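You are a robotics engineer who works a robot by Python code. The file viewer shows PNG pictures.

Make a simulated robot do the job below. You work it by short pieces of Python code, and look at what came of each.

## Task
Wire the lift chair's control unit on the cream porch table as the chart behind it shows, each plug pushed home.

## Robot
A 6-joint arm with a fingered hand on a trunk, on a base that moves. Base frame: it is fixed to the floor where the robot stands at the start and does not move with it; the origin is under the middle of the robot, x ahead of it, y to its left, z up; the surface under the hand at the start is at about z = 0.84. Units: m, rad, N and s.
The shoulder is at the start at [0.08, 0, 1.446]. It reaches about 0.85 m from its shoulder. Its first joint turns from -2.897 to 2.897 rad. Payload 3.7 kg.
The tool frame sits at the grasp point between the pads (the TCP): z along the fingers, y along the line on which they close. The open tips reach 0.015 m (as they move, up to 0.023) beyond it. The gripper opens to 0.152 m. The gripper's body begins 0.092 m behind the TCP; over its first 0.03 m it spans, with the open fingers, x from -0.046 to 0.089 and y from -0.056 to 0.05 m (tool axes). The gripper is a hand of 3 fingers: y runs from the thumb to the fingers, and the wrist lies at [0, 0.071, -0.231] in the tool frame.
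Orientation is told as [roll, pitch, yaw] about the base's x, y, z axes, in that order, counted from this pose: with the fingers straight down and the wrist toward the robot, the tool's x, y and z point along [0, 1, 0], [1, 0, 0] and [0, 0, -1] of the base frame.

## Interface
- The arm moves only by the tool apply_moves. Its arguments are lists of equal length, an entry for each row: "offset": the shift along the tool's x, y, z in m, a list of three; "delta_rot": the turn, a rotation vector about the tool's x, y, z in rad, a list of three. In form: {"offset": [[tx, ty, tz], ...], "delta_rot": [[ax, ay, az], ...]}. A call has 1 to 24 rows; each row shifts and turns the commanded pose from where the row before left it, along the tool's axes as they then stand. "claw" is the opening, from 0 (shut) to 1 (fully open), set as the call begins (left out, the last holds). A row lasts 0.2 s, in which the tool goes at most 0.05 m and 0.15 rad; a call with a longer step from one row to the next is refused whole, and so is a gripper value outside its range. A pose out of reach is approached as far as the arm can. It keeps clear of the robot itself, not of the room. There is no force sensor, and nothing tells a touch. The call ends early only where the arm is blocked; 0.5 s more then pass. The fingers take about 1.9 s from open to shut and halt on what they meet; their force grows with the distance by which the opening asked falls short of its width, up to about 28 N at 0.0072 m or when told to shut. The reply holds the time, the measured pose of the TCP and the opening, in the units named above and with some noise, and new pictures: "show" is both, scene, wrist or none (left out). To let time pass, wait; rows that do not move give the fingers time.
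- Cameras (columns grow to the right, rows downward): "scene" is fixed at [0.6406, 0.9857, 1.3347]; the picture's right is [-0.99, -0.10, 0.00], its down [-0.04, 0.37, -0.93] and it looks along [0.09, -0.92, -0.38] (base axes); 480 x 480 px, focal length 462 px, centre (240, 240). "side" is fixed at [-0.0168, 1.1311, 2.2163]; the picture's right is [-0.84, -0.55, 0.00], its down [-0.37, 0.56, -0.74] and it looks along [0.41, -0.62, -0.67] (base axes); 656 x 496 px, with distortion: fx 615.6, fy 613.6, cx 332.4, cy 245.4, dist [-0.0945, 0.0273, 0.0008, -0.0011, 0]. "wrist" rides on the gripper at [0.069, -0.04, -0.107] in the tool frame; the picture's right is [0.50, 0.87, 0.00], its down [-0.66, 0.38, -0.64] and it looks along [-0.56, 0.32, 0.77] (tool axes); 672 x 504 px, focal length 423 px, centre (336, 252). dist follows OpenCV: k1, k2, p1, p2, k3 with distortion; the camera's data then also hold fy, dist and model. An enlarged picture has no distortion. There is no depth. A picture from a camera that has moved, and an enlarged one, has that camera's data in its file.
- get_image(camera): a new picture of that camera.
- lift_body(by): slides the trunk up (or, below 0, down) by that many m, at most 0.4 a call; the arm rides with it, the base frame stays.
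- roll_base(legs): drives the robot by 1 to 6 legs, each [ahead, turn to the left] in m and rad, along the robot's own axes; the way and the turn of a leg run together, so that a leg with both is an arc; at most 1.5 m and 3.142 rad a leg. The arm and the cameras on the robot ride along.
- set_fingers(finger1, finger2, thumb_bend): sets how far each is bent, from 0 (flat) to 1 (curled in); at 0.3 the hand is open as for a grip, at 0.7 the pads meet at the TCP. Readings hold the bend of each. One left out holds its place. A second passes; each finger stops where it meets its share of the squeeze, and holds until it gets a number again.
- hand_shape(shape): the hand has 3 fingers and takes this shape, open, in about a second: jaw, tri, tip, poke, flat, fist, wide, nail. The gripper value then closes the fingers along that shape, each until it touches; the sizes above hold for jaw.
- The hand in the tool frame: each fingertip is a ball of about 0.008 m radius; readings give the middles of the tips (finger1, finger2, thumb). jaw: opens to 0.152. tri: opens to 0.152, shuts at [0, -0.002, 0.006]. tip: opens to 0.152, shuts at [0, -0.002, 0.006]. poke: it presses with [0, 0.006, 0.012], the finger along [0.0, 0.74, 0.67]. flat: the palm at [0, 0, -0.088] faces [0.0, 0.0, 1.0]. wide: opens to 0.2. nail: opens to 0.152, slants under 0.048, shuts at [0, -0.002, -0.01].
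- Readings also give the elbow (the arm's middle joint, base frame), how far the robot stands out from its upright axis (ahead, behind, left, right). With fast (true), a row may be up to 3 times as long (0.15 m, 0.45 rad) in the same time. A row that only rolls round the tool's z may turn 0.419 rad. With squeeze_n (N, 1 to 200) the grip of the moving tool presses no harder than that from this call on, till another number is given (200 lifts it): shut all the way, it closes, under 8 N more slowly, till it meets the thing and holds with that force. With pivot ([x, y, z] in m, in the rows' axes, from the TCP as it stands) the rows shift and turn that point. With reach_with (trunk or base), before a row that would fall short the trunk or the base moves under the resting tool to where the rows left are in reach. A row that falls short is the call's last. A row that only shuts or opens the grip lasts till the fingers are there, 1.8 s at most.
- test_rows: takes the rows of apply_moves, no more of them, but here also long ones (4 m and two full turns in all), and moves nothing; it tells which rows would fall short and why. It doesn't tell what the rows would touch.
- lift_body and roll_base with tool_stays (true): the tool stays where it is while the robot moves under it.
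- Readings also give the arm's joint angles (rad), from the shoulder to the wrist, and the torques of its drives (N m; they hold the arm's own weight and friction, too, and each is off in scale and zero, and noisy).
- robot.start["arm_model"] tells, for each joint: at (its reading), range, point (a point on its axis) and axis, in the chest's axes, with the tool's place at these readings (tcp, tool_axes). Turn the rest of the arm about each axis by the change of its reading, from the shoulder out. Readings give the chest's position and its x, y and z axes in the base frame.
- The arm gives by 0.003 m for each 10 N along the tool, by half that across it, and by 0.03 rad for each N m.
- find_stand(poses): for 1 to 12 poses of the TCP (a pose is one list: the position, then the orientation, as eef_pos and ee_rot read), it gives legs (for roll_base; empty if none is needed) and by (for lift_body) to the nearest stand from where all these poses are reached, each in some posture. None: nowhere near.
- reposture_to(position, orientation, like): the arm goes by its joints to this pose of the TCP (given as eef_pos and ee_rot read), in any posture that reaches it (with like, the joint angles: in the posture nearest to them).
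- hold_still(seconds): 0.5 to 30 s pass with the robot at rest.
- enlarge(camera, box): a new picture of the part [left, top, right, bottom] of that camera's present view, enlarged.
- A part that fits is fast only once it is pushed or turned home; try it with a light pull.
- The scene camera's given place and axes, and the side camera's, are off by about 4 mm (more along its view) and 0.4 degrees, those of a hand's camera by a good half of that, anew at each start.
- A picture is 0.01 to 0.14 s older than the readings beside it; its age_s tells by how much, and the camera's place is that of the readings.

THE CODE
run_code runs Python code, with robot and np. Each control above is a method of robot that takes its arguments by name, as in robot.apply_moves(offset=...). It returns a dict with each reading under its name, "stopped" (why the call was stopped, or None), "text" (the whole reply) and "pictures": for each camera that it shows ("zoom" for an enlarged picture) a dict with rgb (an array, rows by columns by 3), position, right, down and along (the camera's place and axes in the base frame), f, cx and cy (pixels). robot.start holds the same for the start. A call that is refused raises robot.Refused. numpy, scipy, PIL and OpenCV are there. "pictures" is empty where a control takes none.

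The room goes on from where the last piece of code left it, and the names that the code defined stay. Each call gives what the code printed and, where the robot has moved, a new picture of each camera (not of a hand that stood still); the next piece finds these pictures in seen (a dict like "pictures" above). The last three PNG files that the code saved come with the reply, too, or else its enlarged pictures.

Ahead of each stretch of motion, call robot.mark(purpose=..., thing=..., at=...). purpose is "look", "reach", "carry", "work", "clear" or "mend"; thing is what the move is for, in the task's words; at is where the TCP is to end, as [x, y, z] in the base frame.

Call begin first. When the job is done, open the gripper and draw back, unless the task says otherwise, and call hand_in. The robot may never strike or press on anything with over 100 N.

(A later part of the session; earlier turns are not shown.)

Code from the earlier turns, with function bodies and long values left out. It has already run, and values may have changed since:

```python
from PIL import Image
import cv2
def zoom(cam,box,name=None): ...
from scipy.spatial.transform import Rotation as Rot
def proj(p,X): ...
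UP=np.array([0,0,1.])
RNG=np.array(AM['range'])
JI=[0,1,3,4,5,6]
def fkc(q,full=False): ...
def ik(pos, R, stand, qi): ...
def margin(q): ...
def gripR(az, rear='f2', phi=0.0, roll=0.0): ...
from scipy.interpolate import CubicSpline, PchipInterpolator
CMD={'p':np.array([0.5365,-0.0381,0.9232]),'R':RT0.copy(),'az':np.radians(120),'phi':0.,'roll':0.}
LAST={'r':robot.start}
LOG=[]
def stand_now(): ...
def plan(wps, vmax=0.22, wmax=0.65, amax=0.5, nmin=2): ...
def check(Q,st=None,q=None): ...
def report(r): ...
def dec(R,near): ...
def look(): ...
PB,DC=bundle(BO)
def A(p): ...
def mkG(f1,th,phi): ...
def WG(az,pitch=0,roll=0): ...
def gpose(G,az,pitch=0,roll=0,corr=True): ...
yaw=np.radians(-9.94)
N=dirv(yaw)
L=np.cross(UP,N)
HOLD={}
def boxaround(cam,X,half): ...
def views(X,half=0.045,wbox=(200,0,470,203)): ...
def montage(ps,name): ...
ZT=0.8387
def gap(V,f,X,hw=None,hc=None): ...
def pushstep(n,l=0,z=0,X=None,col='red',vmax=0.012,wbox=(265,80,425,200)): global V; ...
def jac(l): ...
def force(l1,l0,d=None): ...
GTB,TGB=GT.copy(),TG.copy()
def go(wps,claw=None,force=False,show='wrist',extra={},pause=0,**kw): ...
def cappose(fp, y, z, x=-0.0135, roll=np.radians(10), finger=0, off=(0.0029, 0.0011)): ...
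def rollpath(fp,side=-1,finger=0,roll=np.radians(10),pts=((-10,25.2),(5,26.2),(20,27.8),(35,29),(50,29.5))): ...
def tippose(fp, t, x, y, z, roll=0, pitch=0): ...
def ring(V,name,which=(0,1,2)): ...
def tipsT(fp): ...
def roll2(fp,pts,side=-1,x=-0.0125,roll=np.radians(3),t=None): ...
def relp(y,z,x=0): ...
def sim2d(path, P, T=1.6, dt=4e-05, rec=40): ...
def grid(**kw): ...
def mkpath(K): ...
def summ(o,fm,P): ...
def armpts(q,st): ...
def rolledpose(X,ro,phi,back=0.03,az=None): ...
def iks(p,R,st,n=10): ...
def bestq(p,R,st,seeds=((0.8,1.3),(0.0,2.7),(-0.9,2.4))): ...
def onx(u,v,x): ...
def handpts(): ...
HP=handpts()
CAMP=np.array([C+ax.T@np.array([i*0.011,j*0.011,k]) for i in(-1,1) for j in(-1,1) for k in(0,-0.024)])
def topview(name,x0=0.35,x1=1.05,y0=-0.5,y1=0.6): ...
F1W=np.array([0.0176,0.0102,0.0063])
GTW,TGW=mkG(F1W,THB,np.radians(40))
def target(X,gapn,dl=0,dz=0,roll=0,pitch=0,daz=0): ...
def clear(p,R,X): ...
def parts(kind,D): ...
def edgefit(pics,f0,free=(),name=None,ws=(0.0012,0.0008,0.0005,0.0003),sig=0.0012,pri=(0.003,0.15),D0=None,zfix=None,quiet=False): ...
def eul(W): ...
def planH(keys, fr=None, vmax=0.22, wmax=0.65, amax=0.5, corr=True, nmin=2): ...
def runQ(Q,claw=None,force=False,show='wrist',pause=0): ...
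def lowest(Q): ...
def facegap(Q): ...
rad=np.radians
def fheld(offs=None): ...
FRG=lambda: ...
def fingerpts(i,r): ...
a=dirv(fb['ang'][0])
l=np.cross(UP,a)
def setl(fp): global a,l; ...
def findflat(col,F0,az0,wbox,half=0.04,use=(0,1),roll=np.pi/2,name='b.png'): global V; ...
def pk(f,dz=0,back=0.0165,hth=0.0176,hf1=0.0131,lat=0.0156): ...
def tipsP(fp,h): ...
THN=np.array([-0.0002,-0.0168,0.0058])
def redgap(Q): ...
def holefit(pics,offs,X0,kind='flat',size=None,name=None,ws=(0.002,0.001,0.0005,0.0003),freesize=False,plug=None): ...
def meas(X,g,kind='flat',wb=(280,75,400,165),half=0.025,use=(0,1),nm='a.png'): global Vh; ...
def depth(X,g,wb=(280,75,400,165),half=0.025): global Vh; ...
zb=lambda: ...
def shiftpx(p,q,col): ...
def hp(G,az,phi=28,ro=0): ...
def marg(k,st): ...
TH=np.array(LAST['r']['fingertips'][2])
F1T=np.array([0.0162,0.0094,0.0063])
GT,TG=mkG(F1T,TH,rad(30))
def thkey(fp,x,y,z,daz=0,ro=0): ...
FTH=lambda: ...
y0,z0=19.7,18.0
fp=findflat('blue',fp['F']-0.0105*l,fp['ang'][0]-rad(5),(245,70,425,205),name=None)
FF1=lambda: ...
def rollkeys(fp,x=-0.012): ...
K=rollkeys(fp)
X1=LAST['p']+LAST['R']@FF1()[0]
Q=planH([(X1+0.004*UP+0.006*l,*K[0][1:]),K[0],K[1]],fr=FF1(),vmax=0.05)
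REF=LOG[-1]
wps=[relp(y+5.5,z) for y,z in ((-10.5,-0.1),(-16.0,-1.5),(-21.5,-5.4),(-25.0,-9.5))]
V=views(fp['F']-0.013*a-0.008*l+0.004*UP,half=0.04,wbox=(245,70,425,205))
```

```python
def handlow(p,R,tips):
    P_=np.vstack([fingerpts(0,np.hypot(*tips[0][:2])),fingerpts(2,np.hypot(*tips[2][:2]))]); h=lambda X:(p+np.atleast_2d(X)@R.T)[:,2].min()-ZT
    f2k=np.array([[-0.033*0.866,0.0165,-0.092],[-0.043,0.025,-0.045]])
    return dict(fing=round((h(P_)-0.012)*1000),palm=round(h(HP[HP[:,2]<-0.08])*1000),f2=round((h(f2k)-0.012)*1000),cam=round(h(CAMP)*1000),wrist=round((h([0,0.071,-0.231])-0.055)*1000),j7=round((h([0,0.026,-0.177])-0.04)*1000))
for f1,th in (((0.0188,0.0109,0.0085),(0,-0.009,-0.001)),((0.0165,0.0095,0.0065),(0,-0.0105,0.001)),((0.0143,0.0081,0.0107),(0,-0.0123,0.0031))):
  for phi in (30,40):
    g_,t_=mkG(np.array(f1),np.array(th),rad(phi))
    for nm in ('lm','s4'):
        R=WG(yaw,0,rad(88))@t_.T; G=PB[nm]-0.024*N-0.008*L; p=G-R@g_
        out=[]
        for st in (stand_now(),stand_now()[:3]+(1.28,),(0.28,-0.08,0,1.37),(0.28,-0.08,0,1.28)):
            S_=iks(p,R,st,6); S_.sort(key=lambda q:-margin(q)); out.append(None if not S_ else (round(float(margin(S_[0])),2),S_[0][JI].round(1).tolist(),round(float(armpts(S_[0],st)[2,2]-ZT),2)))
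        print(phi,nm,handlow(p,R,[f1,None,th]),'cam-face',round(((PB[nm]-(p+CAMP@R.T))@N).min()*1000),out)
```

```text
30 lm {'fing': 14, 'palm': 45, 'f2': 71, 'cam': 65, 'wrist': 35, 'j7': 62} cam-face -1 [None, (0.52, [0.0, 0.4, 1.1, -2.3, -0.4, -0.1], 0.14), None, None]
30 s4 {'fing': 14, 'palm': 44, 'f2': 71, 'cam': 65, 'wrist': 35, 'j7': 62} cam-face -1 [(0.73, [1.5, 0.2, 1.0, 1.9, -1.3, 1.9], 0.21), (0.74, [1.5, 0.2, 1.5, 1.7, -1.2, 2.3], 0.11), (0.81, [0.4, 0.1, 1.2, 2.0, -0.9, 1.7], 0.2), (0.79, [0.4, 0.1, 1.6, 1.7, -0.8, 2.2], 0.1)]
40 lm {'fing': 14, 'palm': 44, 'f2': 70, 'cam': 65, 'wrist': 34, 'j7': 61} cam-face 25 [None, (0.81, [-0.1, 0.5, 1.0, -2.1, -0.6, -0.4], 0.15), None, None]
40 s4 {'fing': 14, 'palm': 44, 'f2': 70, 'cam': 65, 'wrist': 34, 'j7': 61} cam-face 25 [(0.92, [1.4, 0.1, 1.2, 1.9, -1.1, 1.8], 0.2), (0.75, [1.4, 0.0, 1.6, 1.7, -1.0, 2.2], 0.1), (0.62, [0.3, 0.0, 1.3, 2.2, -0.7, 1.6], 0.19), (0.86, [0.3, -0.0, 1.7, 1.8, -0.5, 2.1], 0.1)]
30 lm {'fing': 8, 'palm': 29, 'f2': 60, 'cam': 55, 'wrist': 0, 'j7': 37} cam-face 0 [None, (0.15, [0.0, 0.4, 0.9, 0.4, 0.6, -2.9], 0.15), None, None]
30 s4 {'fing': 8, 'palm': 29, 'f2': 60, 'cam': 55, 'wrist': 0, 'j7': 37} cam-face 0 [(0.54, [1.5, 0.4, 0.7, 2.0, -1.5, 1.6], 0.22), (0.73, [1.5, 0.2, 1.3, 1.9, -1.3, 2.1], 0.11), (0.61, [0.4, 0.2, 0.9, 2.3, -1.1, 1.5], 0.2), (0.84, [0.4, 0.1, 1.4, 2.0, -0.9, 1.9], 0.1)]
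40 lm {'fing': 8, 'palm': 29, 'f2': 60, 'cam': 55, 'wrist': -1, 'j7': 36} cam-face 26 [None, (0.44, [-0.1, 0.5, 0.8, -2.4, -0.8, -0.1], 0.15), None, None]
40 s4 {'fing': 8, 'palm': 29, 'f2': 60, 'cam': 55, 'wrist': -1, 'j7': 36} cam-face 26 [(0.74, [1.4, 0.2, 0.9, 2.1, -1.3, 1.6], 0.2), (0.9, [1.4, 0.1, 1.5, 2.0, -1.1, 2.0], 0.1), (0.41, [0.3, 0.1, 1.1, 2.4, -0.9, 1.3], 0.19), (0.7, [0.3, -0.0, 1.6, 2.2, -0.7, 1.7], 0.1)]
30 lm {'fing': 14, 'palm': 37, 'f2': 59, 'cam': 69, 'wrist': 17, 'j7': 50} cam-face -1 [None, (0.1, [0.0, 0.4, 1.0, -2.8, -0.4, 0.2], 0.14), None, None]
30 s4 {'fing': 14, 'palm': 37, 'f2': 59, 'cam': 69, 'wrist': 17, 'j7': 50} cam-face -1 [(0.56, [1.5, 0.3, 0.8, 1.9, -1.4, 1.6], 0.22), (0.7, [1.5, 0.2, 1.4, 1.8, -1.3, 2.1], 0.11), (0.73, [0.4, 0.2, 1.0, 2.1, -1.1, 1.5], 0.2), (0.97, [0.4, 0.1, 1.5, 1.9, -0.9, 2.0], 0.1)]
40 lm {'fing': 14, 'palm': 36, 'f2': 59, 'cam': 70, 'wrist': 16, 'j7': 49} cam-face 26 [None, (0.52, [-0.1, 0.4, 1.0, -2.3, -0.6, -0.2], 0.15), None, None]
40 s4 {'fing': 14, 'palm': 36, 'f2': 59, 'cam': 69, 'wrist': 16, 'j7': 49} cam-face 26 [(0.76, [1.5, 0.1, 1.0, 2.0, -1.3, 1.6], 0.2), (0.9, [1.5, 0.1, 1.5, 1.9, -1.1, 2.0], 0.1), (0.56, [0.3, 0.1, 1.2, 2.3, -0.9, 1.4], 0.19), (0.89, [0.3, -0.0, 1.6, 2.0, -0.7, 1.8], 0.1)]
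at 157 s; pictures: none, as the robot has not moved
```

```python
import inspect
ps=robot.get_image(camera='side')['pictures']['side']; pc=robot.get_image(camera='scene')['pictures']['scene']; pw=robot.get_image(camera='wrist')['pictures']['wrist']
montage([ps,pc,pw],'a.png'); topview('b.png')
print(LAST['r']['text'])
print(RNG, JI)
print('GTW',GTW,'F1W',F1W,'THN',THN,'GTB',GTB, 'F1T',F1T,'TH',TH)
print(HP.round(3)); print(CAMP.round(3))
```

```text
t: 157.3
eef_pos: [0.6615, 0.3183, 0.8549]
ee_rot: [0.453, 0.264, -0.998]
opening: 0.026
shape: fingers
bend: [0.6, 0.95, 0.35]
fingertips: [[0.0237, 0.0136, 0.0065], [0.0179, -0.011, -0.0378], [0.0001, -0.0193, 0.007]]
joint angles: [0.218, -0.129, 0.0, 1.862, 1.007, -1.412, 1.342]
joint torques: [0.13, 4.46, 1.19, 5.31, 0.67, 0.37, -0.05]
elbow: [0.4067, 0.0459, 1.029]
joints allow a turn about the tool's z of: [1.222, -1.047]
trunk travel left (down, up): [-0.732, 0.108]
robot x, y, heading: [0.3482, 0.0, 0.675]
stands out: [0.483, 0.268, 0.304, 0.304]
chest position: [0.3521, -0.0008, 1.3713]
chest axes: [[0.7818, 0.6236, -0.0001], [-0.6236, 0.7818, 0.0], [0.0, 0.0001, 1.0]]
[[-2.8623  2.8623]
 [-1.1519  2.1642]
 [ 0.      0.    ]
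 [ 0.0349  2.5656]
 [-2.8623  2.8623]
 [-2.0071  0.9599]
 [-3.002   3.002 ]] [0, 1, 3, 4, 5, 6]
GTW [ 0.0085 -0.0035  0.006 ] F1W [0.0176 0.0102 0.0063] THN [-0.0002 -0.0168  0.0058] GTB [ 0.0073 -0.0042  0.006 ] F1T [0.0162 0.0094 0.0063] TH [ 0.0001 -0.0193  0.007 ]
[[ 0.047  0.    -0.092]
 [ 0.047  0.    -0.12 ]
 [-0.01  -0.039 -0.043]
 [ 0.01  -0.039 -0.043]
 [-0.01  -0.038 -0.043]
 [ 0.01  -0.038 -0.043]
 [ 0.045  0.013 -0.092]
 [ 0.045  0.013 -0.12 ]
 [-0.01  -0.04  -0.04 ]
 [ 0.01  -0.04  -0.04 ]
 [-0.01  -0.038 -0.04 ]
 [ 0.01  -0.038 -0.04 ]
 [ 0.041  0.025 -0.092]
 [ 0.041  0.025 -0.12 ]
 [-0.01  -0.041 -0.037]
 [ 0.01  -0.041 -0.037]
 [-0.01  -0.039 -0.038]
 [ 0.01  -0.039 -0.038]
 [ 0.033  0.035 -0.092]
 [ 0.033  0.035 -0.12 ]
 [-0.01  -0.042 -0.035]
 [ 0.01  -0.042 -0.035]
 [-0.01  -0.041 -0.036]
 [ 0.01  -0.041 -0.036]
 [ 0.024  0.043 -0.092]
 [ 0.024  0.043 -0.12 ]
 [-0.01  -0.045 -0.034]
 [ 0.01  -0.045 -0.034]
 [-0.01  -0.043 -0.034]
 [ 0.01  -0.043 -0.034]
 [ 0.012  0.048 -0.092]
 [ 0.012  0.048 -0.12 ]
 [-0.01  -0.047 -0.033]
 [ 0.01  -0.047 -0.033]
 [-0.01  -0.046 -0.033]
 [ 0.01  -0.046 -0.033]
 [ 0.     0.05  -0.092]
 [ 0.     0.05  -0.12 ]
 [-0.01  -0.05  -0.032]
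 [ 0.01  -0.05  -0.032]
 [-0.01  -0.048 -0.033]
 [ 0.01  -0.048 -0.033]
 [-0.012  0.048 -0.092]
 [-0.012  0.048 -0.12 ]
 [-0.01  -0.053 -0.033]
 [ 0.01  -0.053 -0.033]
 [-0.01  -0.051 -0.033]
 [ 0.01  -0.051 -0.033]
 [-0.023  0.043 -0.092]
 [-0.023  0.043 -0.12 ]
 [-0.01  -0.055 -0.034]
 [ 0.01  -0.055 -0.034]
 [-0.01  -0.054 -0.034]
 [ 0.01  -0.054 -0.034]
 [-0.033  0.035 -0.092]
 [-0.033  0.035 -0.12 ]
 [-0.01  -0.057 -0.035]
 [ 0.01  -0.057 -0.035]
 [-0.01  -0.056 -0.036]
 [ 0.01  -0.056 -0.036]
 [-0.041  0.025 -0.092]
 [-0.041  0.025 -0.12 ]
 [-0.01  -0.059 -0.037]
 [ 0.01  -0.059 -0.037]
 [-0.01  -0.058 -0.038]
 [ 0.01  -0.058 -0.038]
 [-0.045  0.013 -0.092]
 [-0.045  0.013 -0.12 ]
 [-0.01  -0.06  -0.04 ]
 [ 0.01  -0.06  -0.04 ]
 [-0.01  -0.059 -0.04 ]
 [ 0.01  -0.059 -0.04 ]
 [-0.047  0.    -0.092]
 [-0.047  0.    -0.12 ]
 [-0.01  -0.06  -0.043]
 [ 0.01  -0.06  -0.043]
 [-0.01  -0.059 -0.043]
 [ 0.01  -0.059 -0.043]
 [-0.045 -0.013 -0.092]
 [-0.045 -0.013 -0.12 ]
 [-0.01  -0.06  -0.045]
 [ 0.01  -0.06  -0.045]
 [-0.01  -0.059 -0.046]
 [ 0.01  -0.059 -0.046]
 [-0.041 -0.025 -0.092]
 [-0.041 -0.025 -0.12 ]
 [-0.01  -0.059 -0.048]
 [ 0.01  -0.059 -0.048]
 [-0.01  -0.058 -0.048]
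 [ 0.01  -0.058 -0.048]
 [-0.033 -0.035 -0.092]
 [-0.033 -0.035 -0.12 ]
 [-0.01  -0.057 -0.05 ]
 [ 0.01  -0.057 -0.05 ]
 [-0.01  -0.056 -0.05 ]
 [ 0.01  -0.056 -0.05 ]
 [-0.024 -0.043 -0.092]
 [-0.024 -0.043 -0.12 ]
 [-0.01  -0.055 -0.052]
 [ 0.01  -0.055 -0.052]
 [-0.01  -0.054 -0.052]
 [ 0.01  -0.054 -0.052]
 [-0.012 -0.048 -0.092]
 [-0.012 -0.048 -0.12 ]
 [-0.01  -0.053 -0.053]
 [ 0.01  -0.053 -0.053]
 [-0.01  -0.051 -0.053]
 [ 0.01  -0.051 -0.053]
 [-0.    -0.05  -0.092]
 [-0.    -0.05  -0.12 ]
 [-0.01  -0.05  -0.053]
 [ 0.01  -0.05  -0.053]
 [-0.01  -0.048 -0.054]
 [ 0.01  -0.048 -0.054]
 [ 0.012 -0.048 -0.092]
 [ 0.012 -0.048 -0.12 ]
 [-0.01  -0.047 -0.053]
 [ 0.01  -0.047 -0.053]
 [-0.01  -0.046 -0.053]
 [ 0.01  -0.046 -0.053]
 [ 0.023 -0.043 -0.092]
 [ 0.023 -0.043 -0.12 ]
 [-0.01  -0.045 -0.052]
 [ 0.01  -0.045 -0.052]
 [-0.01  -0.043 -0.052]
 [ 0.01  -0.043 -0.052]
 [ 0.033 -0.035 -0.092]
 [ 0.033 -0.035 -0.12 ]
 [-0.01  -0.042 -0.05 ]
 [ 0.01  -0.042 -0.05 ]
 [-0.01  -0.041 -0.05 ]
 [ 0.01  -0.041 -0.05 ]
 [ 0.041 -0.025 -0.092]
 [ 0.041 -0.025 -0.12 ]
 [-0.01  -0.041 -0.048]
 [ 0.01  -0.041 -0.048]
 [-0.01  -0.039 -0.048]
 [ 0.01  -0.039 -0.048]
 [ 0.045 -0.013 -0.092]
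 [ 0.045 -0.013 -0.12 ]
 [-0.01  -0.04  -0.045]
 [ 0.01  -0.04  -0.045]
 [-0.01  -0.038 -0.046]
 [ 0.01  -0.038 -0.046]]
[[ 0.071 -0.054 -0.1  ]
 [ 0.084 -0.061 -0.118]
 [ 0.056 -0.045 -0.114]
 [ 0.07  -0.053 -0.132]
 [ 0.082 -0.035 -0.1  ]
 [ 0.095 -0.042 -0.118]
 [ 0.067 -0.026 -0.114]
 [ 0.081 -0.034 -0.132]]
at 157 s; pictures: a.png, b.png
```

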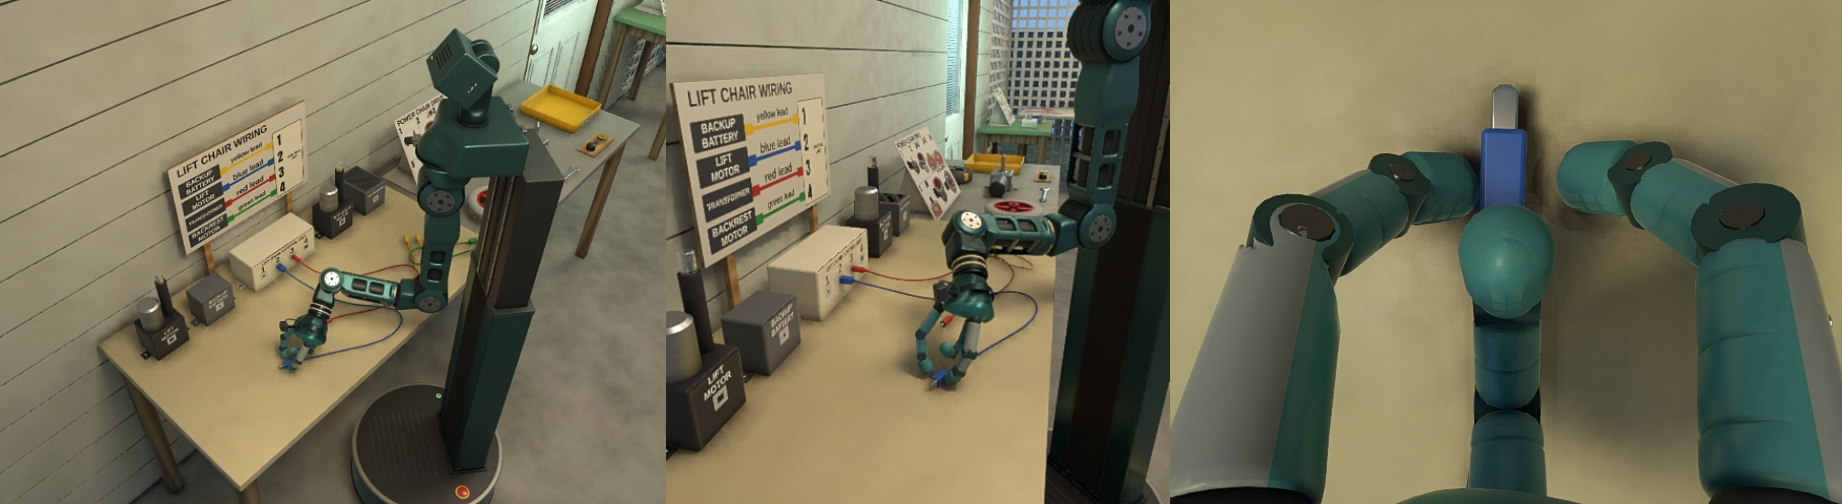

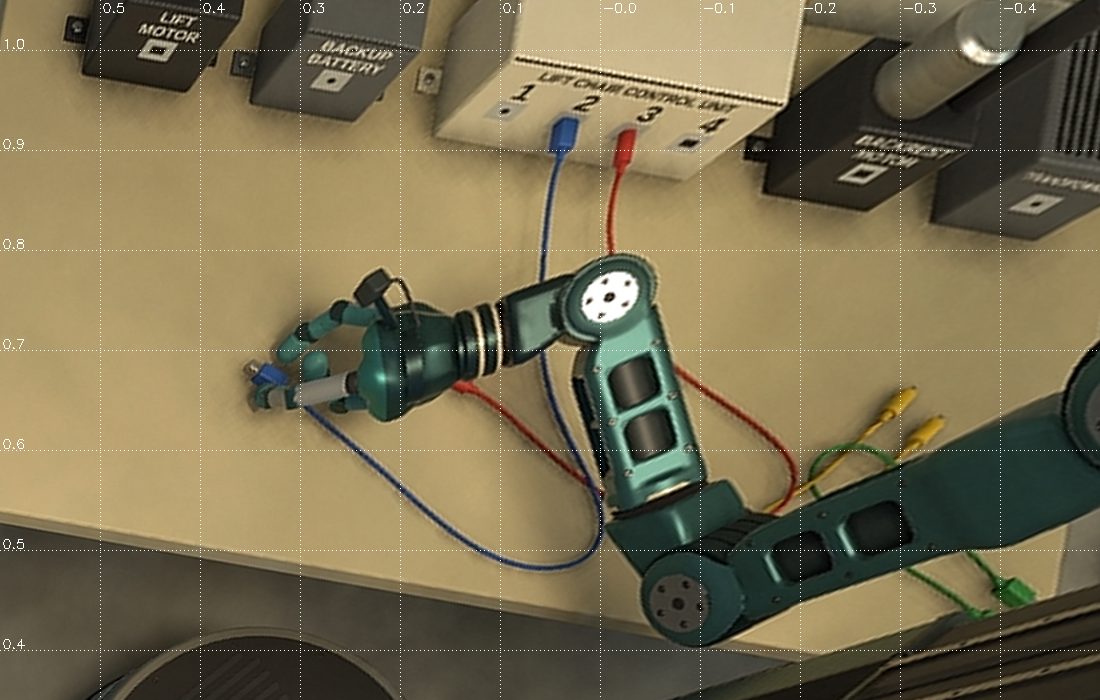

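```python
seenb=set()
for lg in LOG:
    b=tuple(lg['bend']); 
    key=(b,tuple(np.round(lg['fingertips'][2],3)))
    if key in seenb: continue
    seenb.add(key)
    t=np.array(lg['fingertips'])*1000
    print('%.0f'%lg['t'],b,'f1 r %.1f z %.1f'%(np.hypot(*t[0,:2]),t[0,2]),'| th x %.1f y %.1f z %.1f'%tuple(t[2]),'op',lg.get('opening'))
```

```text
3 (0.6, 0.6, 0.6) f1 r 27.8 z 6.5 | th x 0.9 y -27.9 z 6.0 op 0.0383
4 (0.6, 0.89, 0.6) f1 r 27.8 z 6.5 | th x 0.9 y -27.9 z 6.0 op 0.0326
7 (0.6, 0.95, 0.36) f1 r 27.8 z 6.5 | th x 0.9 y -27.9 z 6.0 op 0.0329
8 (0.62, 0.95, 0.63) f1 r 24.5 z 6.1 | th x -0.1 y -15.4 z -0.2 op 0.0208
8 (0.62, 0.95, 0.57) f1 r 24.5 z 6.1 | th x 0.3 y -27.5 z 1.5 op 0.0293
11 (0.62, 0.95, 0.61) f1 r 24.5 z 6.1 | th x -0.2 y -21.0 z 0.7 op 0.0235
12 (0.62, 0.95, 0.6) f1 r 24.5 z 6.1 | th x 0.2 y -19.3 z -2.5 op 0.0233
13 (0.62, 0.95, 0.6) f1 r 23.4 z 5.2 | th x 1.0 y -17.6 z -2.8 op 0.0223
14 (0.64, 0.95, 0.68) f1 r 16.4 z 10.7 | th x -0.3 y -12.3 z 3.1 op 0.0109
16 (0.64, 0.95, 0.68) f1 r 16.4 z 10.7 | th x 0.7 y -11.5 z 3.6 op 0.01
22 (0.7, 0.95, 0.69) f1 r 6.0 z 8.3 | th x -0.2 y -9.2 z 3.1 op 0.0
23 (0.71, 0.95, 0.69) f1 r 4.3 z 8.0 | th x -0.2 y -9.2 z 3.1 op 0.0
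24 (0.62, 0.95, 0.58) f1 r 23.3 z 6.9 | th x -0.8 y -25.8 z 0.6 op 0.0284
26 (0.61, 0.95, 0.58) f1 r 24.4 z 7.2 | th x -0.2 y -25.2 z 0.3 op 0.0292
27 (0.61, 0.95, 0.58) f1 r 24.4 z 7.2 | th x 0.5 y -23.8 z -2.4 op 0.0285
28 (0.66, 0.95, 0.84) f1 r 17.7 z 4.3 | th x -0.5 y 13.0 z -10.8 op 0.0078
30 (0.72, 0.96, 0.81) f1 r 6.5 z 0.3 | th x -0.2 y 10.7 z -11.4 op 0.0003
31 (0.61, 0.95, 0.61) f1 r 25.6 z 5.7 | th x -0.6 y -19.6 z 0.0 op 0.0248
34 (0.64, 0.95, 0.79) f1 r 17.1 z 9.8 | th x 0.3 y 8.5 z -8.8 op 0.0086
36 (0.7, 0.95, 0.7) f1 r 8.7 z 6.8 | th x -0.4 y -6.4 z 2.3 op 0.0
36 (0.6, 0.95, 0.65) f1 r 27.9 z 5.6 | th x 0.2 y -14.1 z -0.3 op 0.0219
41 (0.6, 0.95, 0.64) f1 r 27.9 z 5.6 | th x 0.0 y -14.3 z -2.2 op 0.0224
41 (0.6, 0.95, 0.64) f1 r 27.9 z 5.6 | th x -0.2 y -14.9 z 0.3 op 0.0225
43 (0.67, 0.95, 0.62) f1 r 12.7 z 7.2 | th x 0.6 y -15.2 z -2.9 op 0.0109
44 (0.59, 0.95, 0.66) f1 r 28.2 z 7.0 | th x 0.6 y -7.2 z -3.6 op 0.0196
45 (0.59, 0.95, 0.64) f1 r 28.9 z 6.5 | th x 0.2 y -15.5 z 0.2 op 0.024
48 (0.66, 0.65, 0.65) f1 r 17.0 z 6.6 | th x 0.0 y -16.8 z 5.7 op 0.0181
49 (0.6, 0.89, 0.66) f1 r 27.1 z 6.5 | th x 0.0 y -16.8 z 5.7 op 0.0232
50 (0.6, 0.95, 0.67) f1 r 27.1 z 6.5 | th x 0.0 y -16.8 z 5.7 op 0.0235
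52 (0.6, 0.95, 0.67) f1 r 26.9 z 5.3 | th x 0.2 y -15.9 z 6.2 op 0.0232
53 (0.6, 0.95, 0.35) f1 r 25.6 z 6.7 | th x 0.4 y -17.0 z 6.0 op 0.0233
54 (0.71, 0.95, 0.35) f1 r 8.2 z 5.4 | th x 0.1 y -19.7 z 6.3 op 0.0105
60 (0.71, 0.95, 0.35) f1 r 6.1 z 5.3 | th x -0.6 y -21.6 z 7.0 op 0.0093
61 (0.71, 0.95, 0.35) f1 r 6.4 z 5.3 | th x -0.6 y -19.7 z 7.4 op 0.0097
62 (0.75, 0.95, 0.67) f1 r 3.2 z 0.3 | th x -0.1 y -16.2 z 4.6 op 0.0007
63 (0.61, 0.95, 0.59) f1 r 25.7 z 5.9 | th x 0.0 y -23.7 z 0.4 op 0.0276
67 (0.69, 0.95, 0.68) f1 r 10.3 z 5.8 | th x 0.1 y -8.3 z -0.8 op 0.0015
68 (0.69, 0.95, 0.69) f1 r 10.3 z 5.8 | th x -0.4 y -5.3 z -2.3 op 0.0003
69 (0.69, 0.95, 0.68) f1 r 10.3 z 5.8 | th x 0.3 y -1.4 z -4.7 op 0.0009
70 (0.68, 0.95, 0.68) f1 r 9.9 z 7.0 | th x 0.3 y -2.9 z -1.9 op 0.0014
72 (0.63, 0.95, 0.61) f1 r 21.9 z 5.1 | th x 0.5 y -21.3 z 0.4 op 0.0226
73 (0.63, 0.95, 0.61) f1 r 22.1 z 5.9 | th x -0.1 y -19.8 z 0.0 op 0.0216
74 (0.7, 0.95, 0.65) f1 r 9.3 z 6.1 | th x 0.5 y -12.2 z -1.6 op 0.0043
75 (0.69, 0.95, 0.67) f1 r 10.5 z 5.2 | th x 0.0 y -7.9 z -0.8 op 0.0027
77 (0.7, 0.95, 0.65) f1 r 7.9 z 6.7 | th x -0.2 y -9.9 z -3.8 op 0.0031
78 (0.65, 0.65, 0.65) f1 r 17.2 z 6.1 | th x -0.4 y -18.4 z 7.0 op 0.0189
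80 (0.6, 0.9, 0.65) f1 r 26.9 z 6.2 | th x -0.7 y -17.3 z 5.7 op 0.0243
83 (0.6, 0.95, 0.35) f1 r 26.9 z 6.2 | th x -0.7 y -17.3 z 5.7 op 0.0232
84 (0.61, 0.95, 0.35) f1 r 25.8 z 5.8 | th x -0.7 y -17.3 z 5.7 op 0.0226
88 (0.55, 0.95, 0.35) f1 r 36.8 z 7.7 | th x -0.7 y -17.3 z 5.7 op 0.0322
90 (0.6, 0.72, 0.66) f1 r 27.7 z 6.9 | th x -0.7 y -17.3 z 5.7 op 0.0237
91 (0.6, 0.66, 0.65) f1 r 27.7 z 6.9 | th x -0.7 y -17.3 z 5.7 op 0.0237
92 (0.6, 0.65, 0.65) f1 r 27.7 z 6.9 | th x -0.7 y -17.3 z 5.7 op 0.0237
94 (0.6, 0.62, 0.65) f1 r 27.7 z 6.9 | th x -0.7 y -17.3 z 5.7 op 0.0237
95 (0.6, 0.89, 0.66) f1 r 27.7 z 6.9 | th x -0.5 y -16.1 z 6.2 op 0.0241
99 (0.7, 0.95, 0.35) f1 r 8.0 z 5.3 | th x 0.0 y -21.7 z 8.8 op 0.0116
104 (0.71, 0.95, 0.35) f1 r 6.8 z 4.4 | th x 0.0 y -21.7 z 8.8 op 0.0108
107 (0.75, 0.95, 0.67) f1 r 1.3 z -0.2 | th x -0.2 y -15.8 z 5.5 op 0.0016
111 (0.62, 0.95, 0.67) f1 r 22.9 z 5.6 | th x -0.2 y -15.8 z 5.5 op 0.0186
114 (0.71, 0.95, 0.67) f1 r 7.5 z 5.3 | th x -0.2 y -15.8 z 5.5 op 0.005
121 (0.65, 0.95, 0.67) f1 r 15.3 z 10.8 | th x -0.1 y -17.0 z 6.0 op 0.0131
127 (0.67, 0.95, 0.35) f1 r 9.9 z 9.1 | th x 0.6 y -20.4 z 7.3 op 0.012
128 (0.68, 0.95, 0.35) f1 r 11.9 z 6.7 | th x 0.5 y -19.2 z 6.4 op 0.0122
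134 (0.69, 0.95, 0.35) f1 r 10.2 z 6.1 | th x 0.5 y -19.2 z 6.4 op 0.0108
135 (0.7, 0.95, 0.35) f1 r 9.1 z 5.0 | th x -0.1 y -20.1 z 7.4 op 0.0107
137 (0.67, 0.95, 0.35) f1 r 16.5 z 2.1 | th x -0.1 y -20.1 z 7.4 op 0.0175
138 (0.63, 0.95, 0.35) f1 r 22.3 z 6.7 | th x -0.1 y -20.1 z 7.4 op 0.0211
140 (0.72, 0.95, 0.35) f1 r 3.1 z 2.5 | th x -0.1 y -20.1 z 7.4 op 0.0073
142 (0.73, 0.95, 0.35) f1 r 1.1 z 2.3 | th x 0.3 y -20.7 z 7.2 op 0.0073
144 (0.74, 0.95, 0.35) f1 r 0.9 z 1.1 | th x -0.8 y -22.0 z 7.2 op 0.0084
145 (0.72, 0.95, 0.35) f1 r 5.4 z 3.2 | th x 0.1 y -19.3 z 7.0 op 0.0087
146 (0.6, 0.95, 0.35) f1 r 26.8 z 6.1 | th x 0.1 y -19.3 z 7.0 op 0.026
at 157 s; pictures: none, as the robot has not moved
```

```python
look()
print(fp['F'],np.degrees(fp['ang']))
fp=findflat('blue',fp['F'],fp['ang'][0],(240,60,440,210))
print(fp['F'],np.degrees(fp['ang']),fp['offs']); tipsT(fp)
```

```text
cam-cmd [-0.7  0.7  1.6] rot [ 0.02 -0.07  0.09]
[0.6773 0.3431 0.8471] [58.2623  0.9131 90.215 ]
fit F [0.6767 0.3448 0.8472] az,pitch,roll [57.7  0.8 90.2] offs [[0.0, -0.0], [0.5, -0.4]] {} n [135, 139] ok True
edge F [0.6768 0.3449 0.8461] az,pitch,roll [58.  -0.1 89.9] offs [[-0.0, -0.0], [0.6, 0.3]] {} n [239, 212]
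[0.6768 0.3449 0.8461] [57.9814 -0.1386 89.8931] [[-0.     -0.      0.    ]
 [ 0.0006  0.0003  0.    ]]
f1 along -13.8 left -24.7 over table 16.4
f2 along -30.4 left -1.5 over table 58.7
th along -18.2 left 15.5 over table 14.5
at 157 s; pictures: b.png
```

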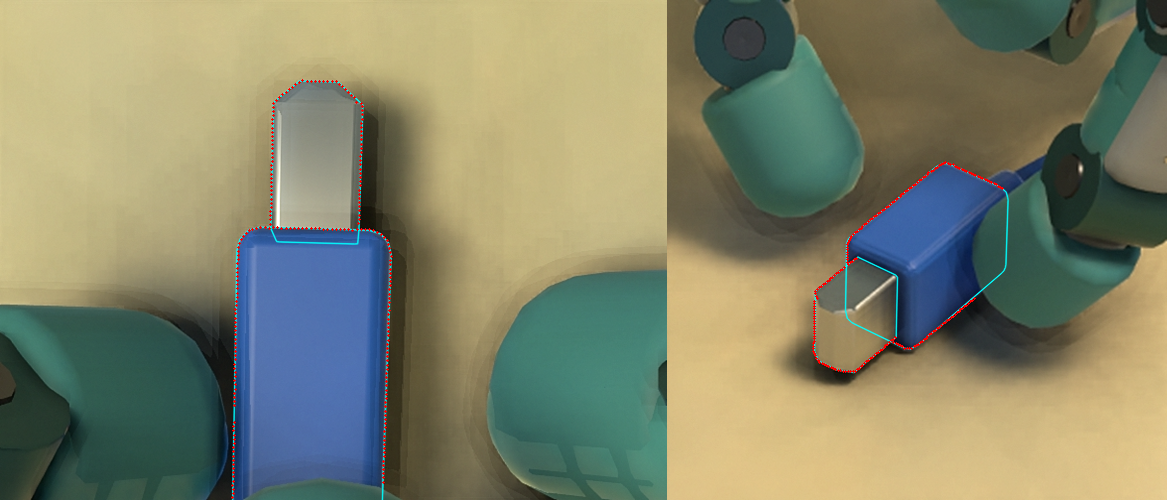

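```python
Wb1=HOLD['W'].copy(); Fb1=HOLD['F'].copy(); print('b1 hold W',Wb1.round(3),'F',Fb1)
q=np.array(LAST['r']['joint angles']); p,R,pts,axs=fkc(q,True); print(((pts-p)@R).round(3)); print((axs@R).round(2))
e30=np.array([np.cos(rad(30)),np.sin(rad(30)),0])
f1p=lambda r,z: (r*e30+np.array([0,0,z]))/1000
thp=lambda y,z: np.array([0,y,z])/1000
ST={'open':(f1p(27,6.3),thp(-25.5,0.5)),'touch':(f1p(19,6.2),thp(-15.5,0)),'final':(f1p(16,8),thp(-11,-3))}
GTR,TGR=mkG(f1p(17.5,7.1),thp(-13.2,-1.5),rad(40))
for k,(f,t) in ST.items(): print(k,'f1',(TGR.T@(f-GTR)*1000).round(1),'th',(TGR.T@(t-GTR)*1000).round(1),'d',round(np.linalg.norm(f-t)*1000,1))
print('tool z in grip frame',TGR[2].round(3),'wrist',(TGR.T@(np.array([0,0.071,-0.231])-GTR)).round(3))
def rpose(X,gap,ro=90,pitch=0,back=0.0165,up=0.005,daz=0,G=None,T=None):
    G=GTR if G is None else G; T=TGR if T is None else T
    W=WG(yaw+rad(daz),rad(pitch),rad(ro)); R=W@T.T; Gp=np.array(X)-(gap+0.013)*N+W@np.array([-back,0,up]); return Gp-R@G,R
for ro in (90,85,80):
    p,R=rpose(PB['lm'],-0.008,ro); print(ro,handlow(p,R,[ST['final'][0],None,ST['final'][1]]),clear(p,R,PB['lm']))
st=stand_now()
for cz in (1.37,1.33,1.28,1.24,1.2,1.15):
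    p,R=rpose(PB['lm'],-0.008,86); s=st[:3]+(cz,)
    print(cz,[(q_[JI].round(2).tolist(),round(margin(q_),2),(armpts(q_,s)[:,2]-ZT).round(3)[2:5].tolist()) for q_ in iks(p,R,s,14)])
```

```text
b1 hold W [[ 0.787  0.49   0.375]
 [-0.231 -0.33   0.915]
 [ 0.572 -0.807 -0.146]] F [ 0.0138 -0.0075  0.0228]
[[-0.046 -0.072 -0.711]
 [-0.088 -0.046 -0.626]
 [-0.242  0.043 -0.332]
 [-0.171  0.058 -0.278]
 [ 0.     0.071 -0.231]
 [-0.     0.026 -0.177]]
[[-0.43  0.26  0.87]
 [ 0.01  0.96 -0.29]
 [ 0.01  0.96 -0.29]
 [ 0.96  0.07  0.27]
 [-0.23  0.75  0.63]
 [-0.   -0.64  0.77]]
open f1 [  0.9 -21.9   5.2] th [ 8.6 23.   0.7] d 45.8
touch f1 [ -0.3 -15.    1.4] th [ 2.3 15.4 -0.7] d 30.6
final f1 [  0.3 -13.   -1.4] th [-2.2 12.8  0.7] d 26.0
tool z in grip frame [ 0.612 -0.307 -0.729] wrist [-0.191  0.018  0.153]
90 {'fing': 12, 'palm': 34, 'f2': 58, 'cam': 66, 'wrist': 13, 'j7': 46} table 34.0 (pt [ 0.024  0.043 -0.092]) cam-face 20.5 hand-face 10.4
85 {'fing': 17, 'palm': 41, 'f2': 58, 'cam': 78, 'wrist': 26, 'j7': 57} table 40.8 (pt [ 0.024  0.043 -0.092]) cam-face 20.5 hand-face 10.4
80 {'fing': 20, 'palm': 48, 'f2': 58, 'cam': 89, 'wrist': 40, 'j7': 68} table 47.6 (pt [ 0.024  0.043 -0.092]) cam-face 20.5 hand-face 10.4
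1.37 []
1.33 [([-0.07, 0.59, 0.51, -2.56, -0.82, 0.01], np.float64(0.3), [0.228, 0.159, 0.079])]
1.28 [([-0.07, 0.46, 0.96, -2.31, -0.57, -0.32], np.float64(0.55), [0.152, 0.105, 0.079]), ([-0.07, 0.46, 0.96, 0.83, 0.57, 2.82], np.float64(0.18), [0.152, 0.105, 0.079])]
1.24 [([-0.07, 0.43, 1.17, -2.06, -0.47, -0.61], np.float64(0.8), [0.106, 0.074, 0.079]), ([-0.07, 0.43, 1.17, 1.08, 0.47, 2.53], np.float64(0.47), [0.106, 0.074, 0.079])]
1.2 [([-0.07, 0.43, 1.32, -1.75, -0.42, -0.95], np.float64(1.11), [0.066, 0.046, 0.079]), ([-0.07, 0.43, 1.32, 1.39, 0.42, 2.19], np.float64(0.54), [0.066, 0.046, 0.079])]
1.15 [([-0.07, 0.45, 1.48, -1.35, -0.42, -1.39], np.float64(1.09), [0.02, 0.016, 0.079]), ([-0.07, 0.45, 1.48, 1.79, 0.42, 1.75], np.float64(0.54), [0.02, 0.016, 0.079])]
at 157 s; pictures: none, as the robot has not moved
```

```python
def simpath(keys,st,q0_,n=60,G=None,T=None):
    G=GTR if G is None else G; T=TGR if T is None else T
    K=np.array([np.r_[k[0],rad(k[1]),rad(k[2]),rad(k[3])] for k in keys]); dd=np.diff(K,axis=0); seg=np.maximum(np.linalg.norm(dd[:,:3],axis=1)/0.22,np.linalg.norm(dd[:,3:],axis=1)/0.65)
    s=np.r_[0,np.cumsum(np.sqrt(seg))]; f=PchipInterpolator(s,K,axis=0); q=np.array(q0_); out=[];low=[]
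    for k in f(np.linspace(0,s[-1],n)):
        R=WG(*k[3:])@T.T; q,e=ik(k[:3]-R@G,R,st,q); out.append(np.r_[q[JI],e]); low.append(armpts(q,st)[2:5,2]-ZT)
    return np.array(out),np.array(low)
setl(fp); Gp=fp['F']-0.0165*a; Gp[2]=ZT+0.0145
Gi=PB['lm']-0.0435*N+0.005*L*-1+0.008*UP
for cz in (1.31,1.29):
  s=st[:3]+(cz,)
  R=WG(fp['ang'][0])@TGR.T; qp,e=ik(Gp-R@GTR,R,s,np.array(LAST['r']['joint angles'])); print(cz,'pick',qp[JI].round(2),e,armpts(qp,s)[2:5,2]-ZT)
  for nm,mid in (('direct',[]),('azfirst',[(np.array([0.78,0.39,ZT+0.08]),0,0,10)]),('over',[(np.array([0.78,0.39,ZT+0.08]),-15,0,15),(np.array([0.86,0.45,ZT+0.08]),-25,0,60)])):
    o,low=simpath([(Gp,58,0,0),(Gp+[0.005,0.003,0.035],54,0,2)]+mid+[(Gi,-10,0,86)],s,qp)
    print(nm,'maxjump',np.abs(np.diff(o[:,:6],axis=0)).max().round(2),'err',o[:,6].max().round(4),'min|j6|',np.abs(o[:,4]).min().round(2),'end',o[-1,:6].round(2),'low',low.min(0).round(3))
```

```text
1.31 pick [-0.07 -0.31  2.13  0.66 -0.91  1.58] 9.362111407013343e-08 [0.1356 0.1226 0.1671]
direct maxjump 1.15 err 0.8901 min|j6| 0.18 end [-0.65  1.03  0.21 -2.09 -1.47  3.  ] low [0.128 0.12  0.155]
azfirst maxjump 0.61 err 0.9299 min|j6| 0.63 end [-0.52  0.83  0.54 -2.13 -0.89  3.  ] low [0.128 0.123 0.167]
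over maxjump 0.45 err 0.9023 min|j6| 0.91 end [-0.54  0.99  0.16 -2.23 -0.98  3.  ] low [0.128 0.123 0.167]
1.29 pick [-0.07 -0.3   2.2   0.63 -0.97  1.64] 2.2709822727176948e-07 [0.1149 0.109  0.1671]
direct maxjump 0.82 err 0.8401 min|j6| 0.24 end [-0.61  0.9   0.44 -2.08 -1.16  3.  ] low [0.108 0.107 0.154]
azfirst maxjump 0.74 err 0.8438 min|j6| 0.63 end [-0.61  0.95  0.35 -2.06 -1.16  3.  ] low [0.108 0.109 0.167]
over maxjump 0.46 err 0.9028 min|j6| 0.97 end [-0.57  0.87  0.47 -2.11 -0.97  3.  ] low [0.108 0.109 0.165]
at 157 s; pictures: none, as the robot has not moved
```

```python
print('chest z log',sorted(set(round(lg['chest position'][2],2) for lg in LOG)))
R0_=np.array([[0,1,0],[1,0,0],[0,0,-1.]]).T
print('ee_rot check',Rot.from_matrix(CMD['R']@R0_.T).as_euler('xyz').round(3),LAST['r']['ee_rot'])
GT,TG=GTR,TGR
Gp=fp['F']-0.0165*a; Gp[2]=ZT+0.0150
wp=gpose(Gp,fp['ang'][0]); print(wp[0],np.degrees(wp[1:]),'now',CMD['p'],np.degrees([CMD['az'],CMD['phi'],CMD['roll']]))
Q=plan([wp],vmax=0.1,wmax=0.45); print(check(Q),(lowest(Q)*1000).round())
for k in Q:
    R=gripR(k[3],'f2',k[4],k[5]); s_=''
    for t in ST['open']:
        X=k[:3]+R@t-fp['F']+(LAST['p']-CMD['p']); s_+=' | %.1f %.1f %.1f'%(X@a*1000,X@l*1000,(X[2]+fp['F'][2]-ZT)*1000)
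    print(s_, handlow(k[:3],R,[ST['open'][0],None,ST['open'][1]]))
```

```text
chest z log [1.37, 1.44, 1.45]
ee_rot check [ 0.457  0.264 -0.998] [0.453, 0.264, -0.998]
[0.6623 0.326  0.8487] [ 42.6723  42.0681 -10.4799] now [0.6631 0.3183 0.8526] [59.5059 29.9517  0.755 ]
{'n': 6, 'margin': 0.643, 'err': 0.0, 'jump': 0.15, 'q': array([-0.06, -0.31,  1.9 ,  0.81, -0.74,  1.36])} [49. 46. 43. 40. 36. 35.]
 | -14.3 -24.5 16.8 | -17.9 21.0 21.2 {'fing': 3, 'palm': 68, 'f2': 14, 'cam': 145, 'wrist': 138, 'j7': 118}
 | -14.5 -24.2 17.6 | -15.6 21.5 20.0 {'fing': 2, 'palm': 63, 'f2': 11, 'cam': 144, 'wrist': 133, 'j7': 114}
 | -14.8 -23.8 18.4 | -13.3 22.0 18.8 {'fing': 1, 'palm': 58, 'f2': 7, 'cam': 143, 'wrist': 128, 'j7': 109}
 | -15.1 -23.2 19.1 | -11.1 22.4 17.5 {'fing': 0, 'palm': 53, 'f2': 3, 'cam': 142, 'wrist': 121, 'j7': 103}
 | -15.4 -22.4 19.9 | -8.9 22.8 16.3 {'fing': -1, 'palm': 47, 'f2': 0, 'cam': 140, 'wrist': 115, 'j7': 98}
 | -15.6 -22.0 20.2 | -7.9 23.0 15.7 {'fing': -2, 'palm': 45, 'f2': -2, 'cam': 138, 'wrist': 111, 'j7': 95}
at 157 s; pictures: none, as the robot has not moved
```

```python
def Rof(lg): return Rot.from_euler('xyz',lg['ee_rot']).as_matrix()@R0_
for lg in LOG:
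    if 94<lg['t']<105 or lg['t']>156:
        R=Rof(lg); print(round(lg['t'],1),lg['eef_pos'],np.degrees(dec(R,0)).round(1),handlow(np.array(lg['eef_pos']),R,np.array(lg['fingertips'])))
Xc=LAST['p']+LAST['R']@np.array([-0.01,0,-0.04])
V=[zoom('scene',boxaround('scene',Xc,0.075)),zoom('side',boxaround('side',Xc,0.075))]
ims=[]
for p_ in V:
    im=p_['rgb'].copy(); pa=A(p_)
    for Xt,r_ in (([-0.033*0.866,0.0165,-0.092],0.012),([-0.043,0.025,-0.045],0.012),(LAST['r']['fingertips'][1],0.008),(LAST['r']['fingertips'][0],0.008),(LAST['r']['fingertips'][2],0.008)):
        X=LAST['p']+LAST['R']@np.array(Xt); u,v=proj(pa,X); d=(X-pa['position'])@pa['along']; cv2.circle(im,(int(u),int(v)),int(r_*pa['f']/d),(255,0,0),1)
    ims.append(dict(rgb=im))
Image.fromarray(np.hstack([cv2.resize(i['rgb'],(int(i['rgb'].shape[1]*780/i['rgb'].shape[0]),780)) for i in ims])).save('a.png')
```

```text
95.3 [0.72, 0.3195, 0.8721] [64.1 27.7  2.7] {'fing': 21, 'palm': 93, 'f2': 38, 'cam': 162, 'wrist': 163, 'j7': 143}
96.8 [0.6791, 0.3068, 0.8683] [63.6 39.3 18.5] {'fing': 14, 'palm': 64, 'f2': 21, 'cam': 152, 'wrist': 103, 'j7': 104}
97.5 [0.6795, 0.3109, 0.8553] [63.9 38.9 18.3] {'fing': 1, 'palm': 51, 'f2': 8, 'cam': 140, 'wrist': 92, 'j7': 93}
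98.8 [0.6793, 0.3106, 0.8564] [63.9 38.9 18.3] {'fing': 2, 'palm': 53, 'f2': 9, 'cam': 141, 'wrist': 93, 'j7': 94}
99.9 [0.6832, 0.3074, 0.8851] [63.8 38.7 18.2] {'fing': 30, 'palm': 82, 'f2': 38, 'cam': 169, 'wrist': 122, 'j7': 123}
104.5 [0.828, 0.0959, 0.9796] [ 54.2 -27.5 -74.5] {'fing': 94, 'palm': 115, 'f2': 146, 'cam': 143, 'wrist': 204, 'j7': 166}
157.3 [0.6615, 0.3183, 0.8549] [59.5 29.8  0.8] {'fing': 5, 'palm': 72, 'f2': 19, 'cam': 147, 'wrist': 143, 'j7': 123}
at 157 s; pictures: a.png
```

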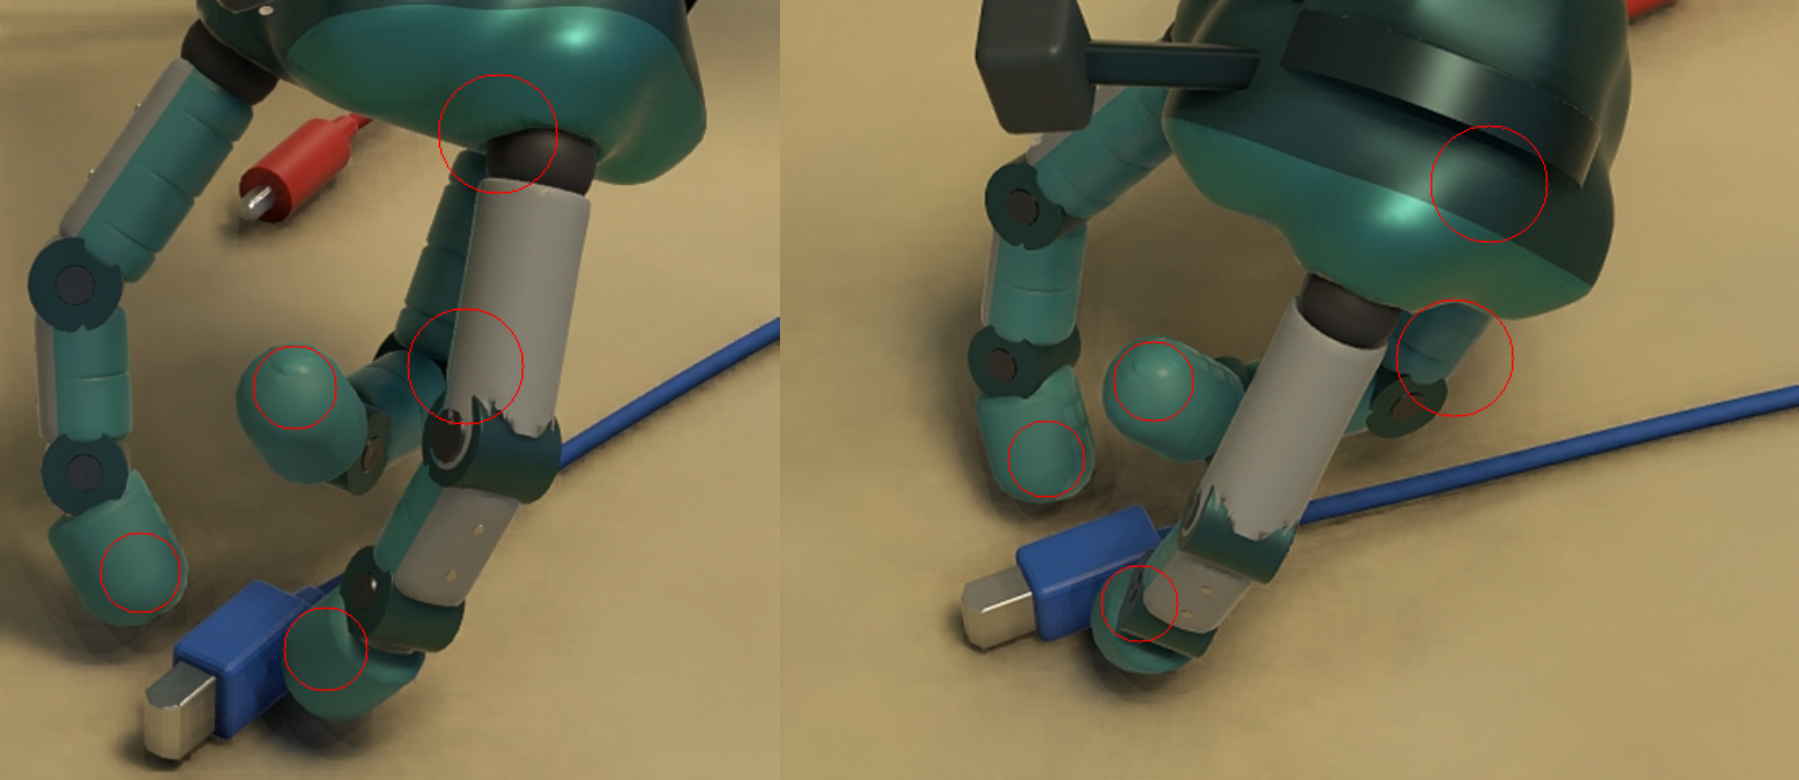

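```python
def unp(p_,uv,sc):
    pa=A(p_); d=pa['along']+(uv[0]/sc-pa['cx'])/pa['f']*pa['right']+(uv[1]/sc-pa['cy'])/pa['f']*pa['down']; return pa['position'],d
e2=np.array([-0.866,0.5,0]); n2=np.array([-0.5,-0.866,0])
def inplane(p_,uv,sc,off):
    o,d=unp(p_,uv,sc); o=LAST['R'].T@(o-LAST['p']); d=LAST['R'].T@d; t=(off-o@n2)/(d@n2); X=o+t*d; return X@e2,X[2]
pip=inplane(V[1],(1407-780,408),780/V[1]['rgb'].shape[0],0.0095); dip=inplane(V[0],(372,453),780/V[0]['rgb'].shape[0],0.009)
print('pip',np.round(pip,4),'dip',np.round(dip,4))
F2K=np.array([pip[0]*e2+[0,0,pip[1]],dip[0]*e2+[0,0,dip[1]]])
k=Q[-1]; R=gripR(k[3],'f2',k[4],k[5]); 
for Xk in F2K:
    X=k[:3]+R@Xk+(LAST['p']-CMD['p']); print('along,left,height',((X-fp['F'])@a*1000).round(1),((X-fp['F'])@l*1000).round(1),((X[2]-ZT)*1000).round(1))
```

```text
pip [ 0.0351 -0.0402] dip [ 0.0008 -0.0287]
along,left,height -74.3 18.3 17.9
along,left,height -41.6 12.1 32.0
at 157 s; pictures: none, as the robot has not moved
```

```python
robot.mark(purpose='reach',thing='blue lead, second plug',at=wp[0].tolist())
r=robot.set_fingers(thumb_bend=0.58); report(r)
r=go([wp],vmax=0.1,wmax=0.45)
fp=findflat('blue',fp['F'],fp['ang'][0],(240,60,440,210)); tipsT(fp); montage(V,'a.png')
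```

```text
t 158.5 stop None eef [0.6615 0.3183 0.8551] eef-cmd [-1.6  0.   2.5]
  bend [0.6, 0.95, 0.58] tips [[0.0237, 0.0136, 0.0065], [0.0179, -0.011, -0.0378], [0.0004, -0.0259, 0.0018]] q [0.218, -0.131, 0.0, 1.864, 1.007, -1.412, 1.342] tau [-0.44, 3.95, 0.67, 5.66, 0.66, 0.3, -0.05]
t 160.2 stop None eef [0.6604 0.3259 0.8508] cam-cmd [0.5 0.4 1.9] mm rot [-0.01 -0.17 -0.34] deg eef-cmd [-1.9 -0.1  2.1]
  bend [0.6, 0.95, 0.58] tips [[0.0237, 0.0136, 0.0065], [0.0179, -0.011, -0.0378], [0.0001, -0.0249, 0.0002]] q [-0.094, -0.318, 0.0, 1.909, 0.785, -0.712, 1.398] tau [-0.07, 1.48, 0.83, 5.54, 0.31, 0.45, -0.1]
fit F [0.6779 0.3444 0.8472] az,pitch,roll [58.1  0.2 89.9] offs [[-0.0, 0.0], [-0.7, -0.8]] {} n [173, 149] ok True
edge F [0.6781 0.3444 0.8468] az,pitch,roll [58.   0.5 89.6] offs [[0.0, 0.0], [-0.6, -0.7]] {} n [209, 218]
f1 along -15.5 left -22.1 over table 20.6
f2 along -30.6 left 14.1 over table 53.2
th along -8.2 left 22.7 over table 16.1
at 160 s; pictures: scene, wrist, side, b.png, a.png
```

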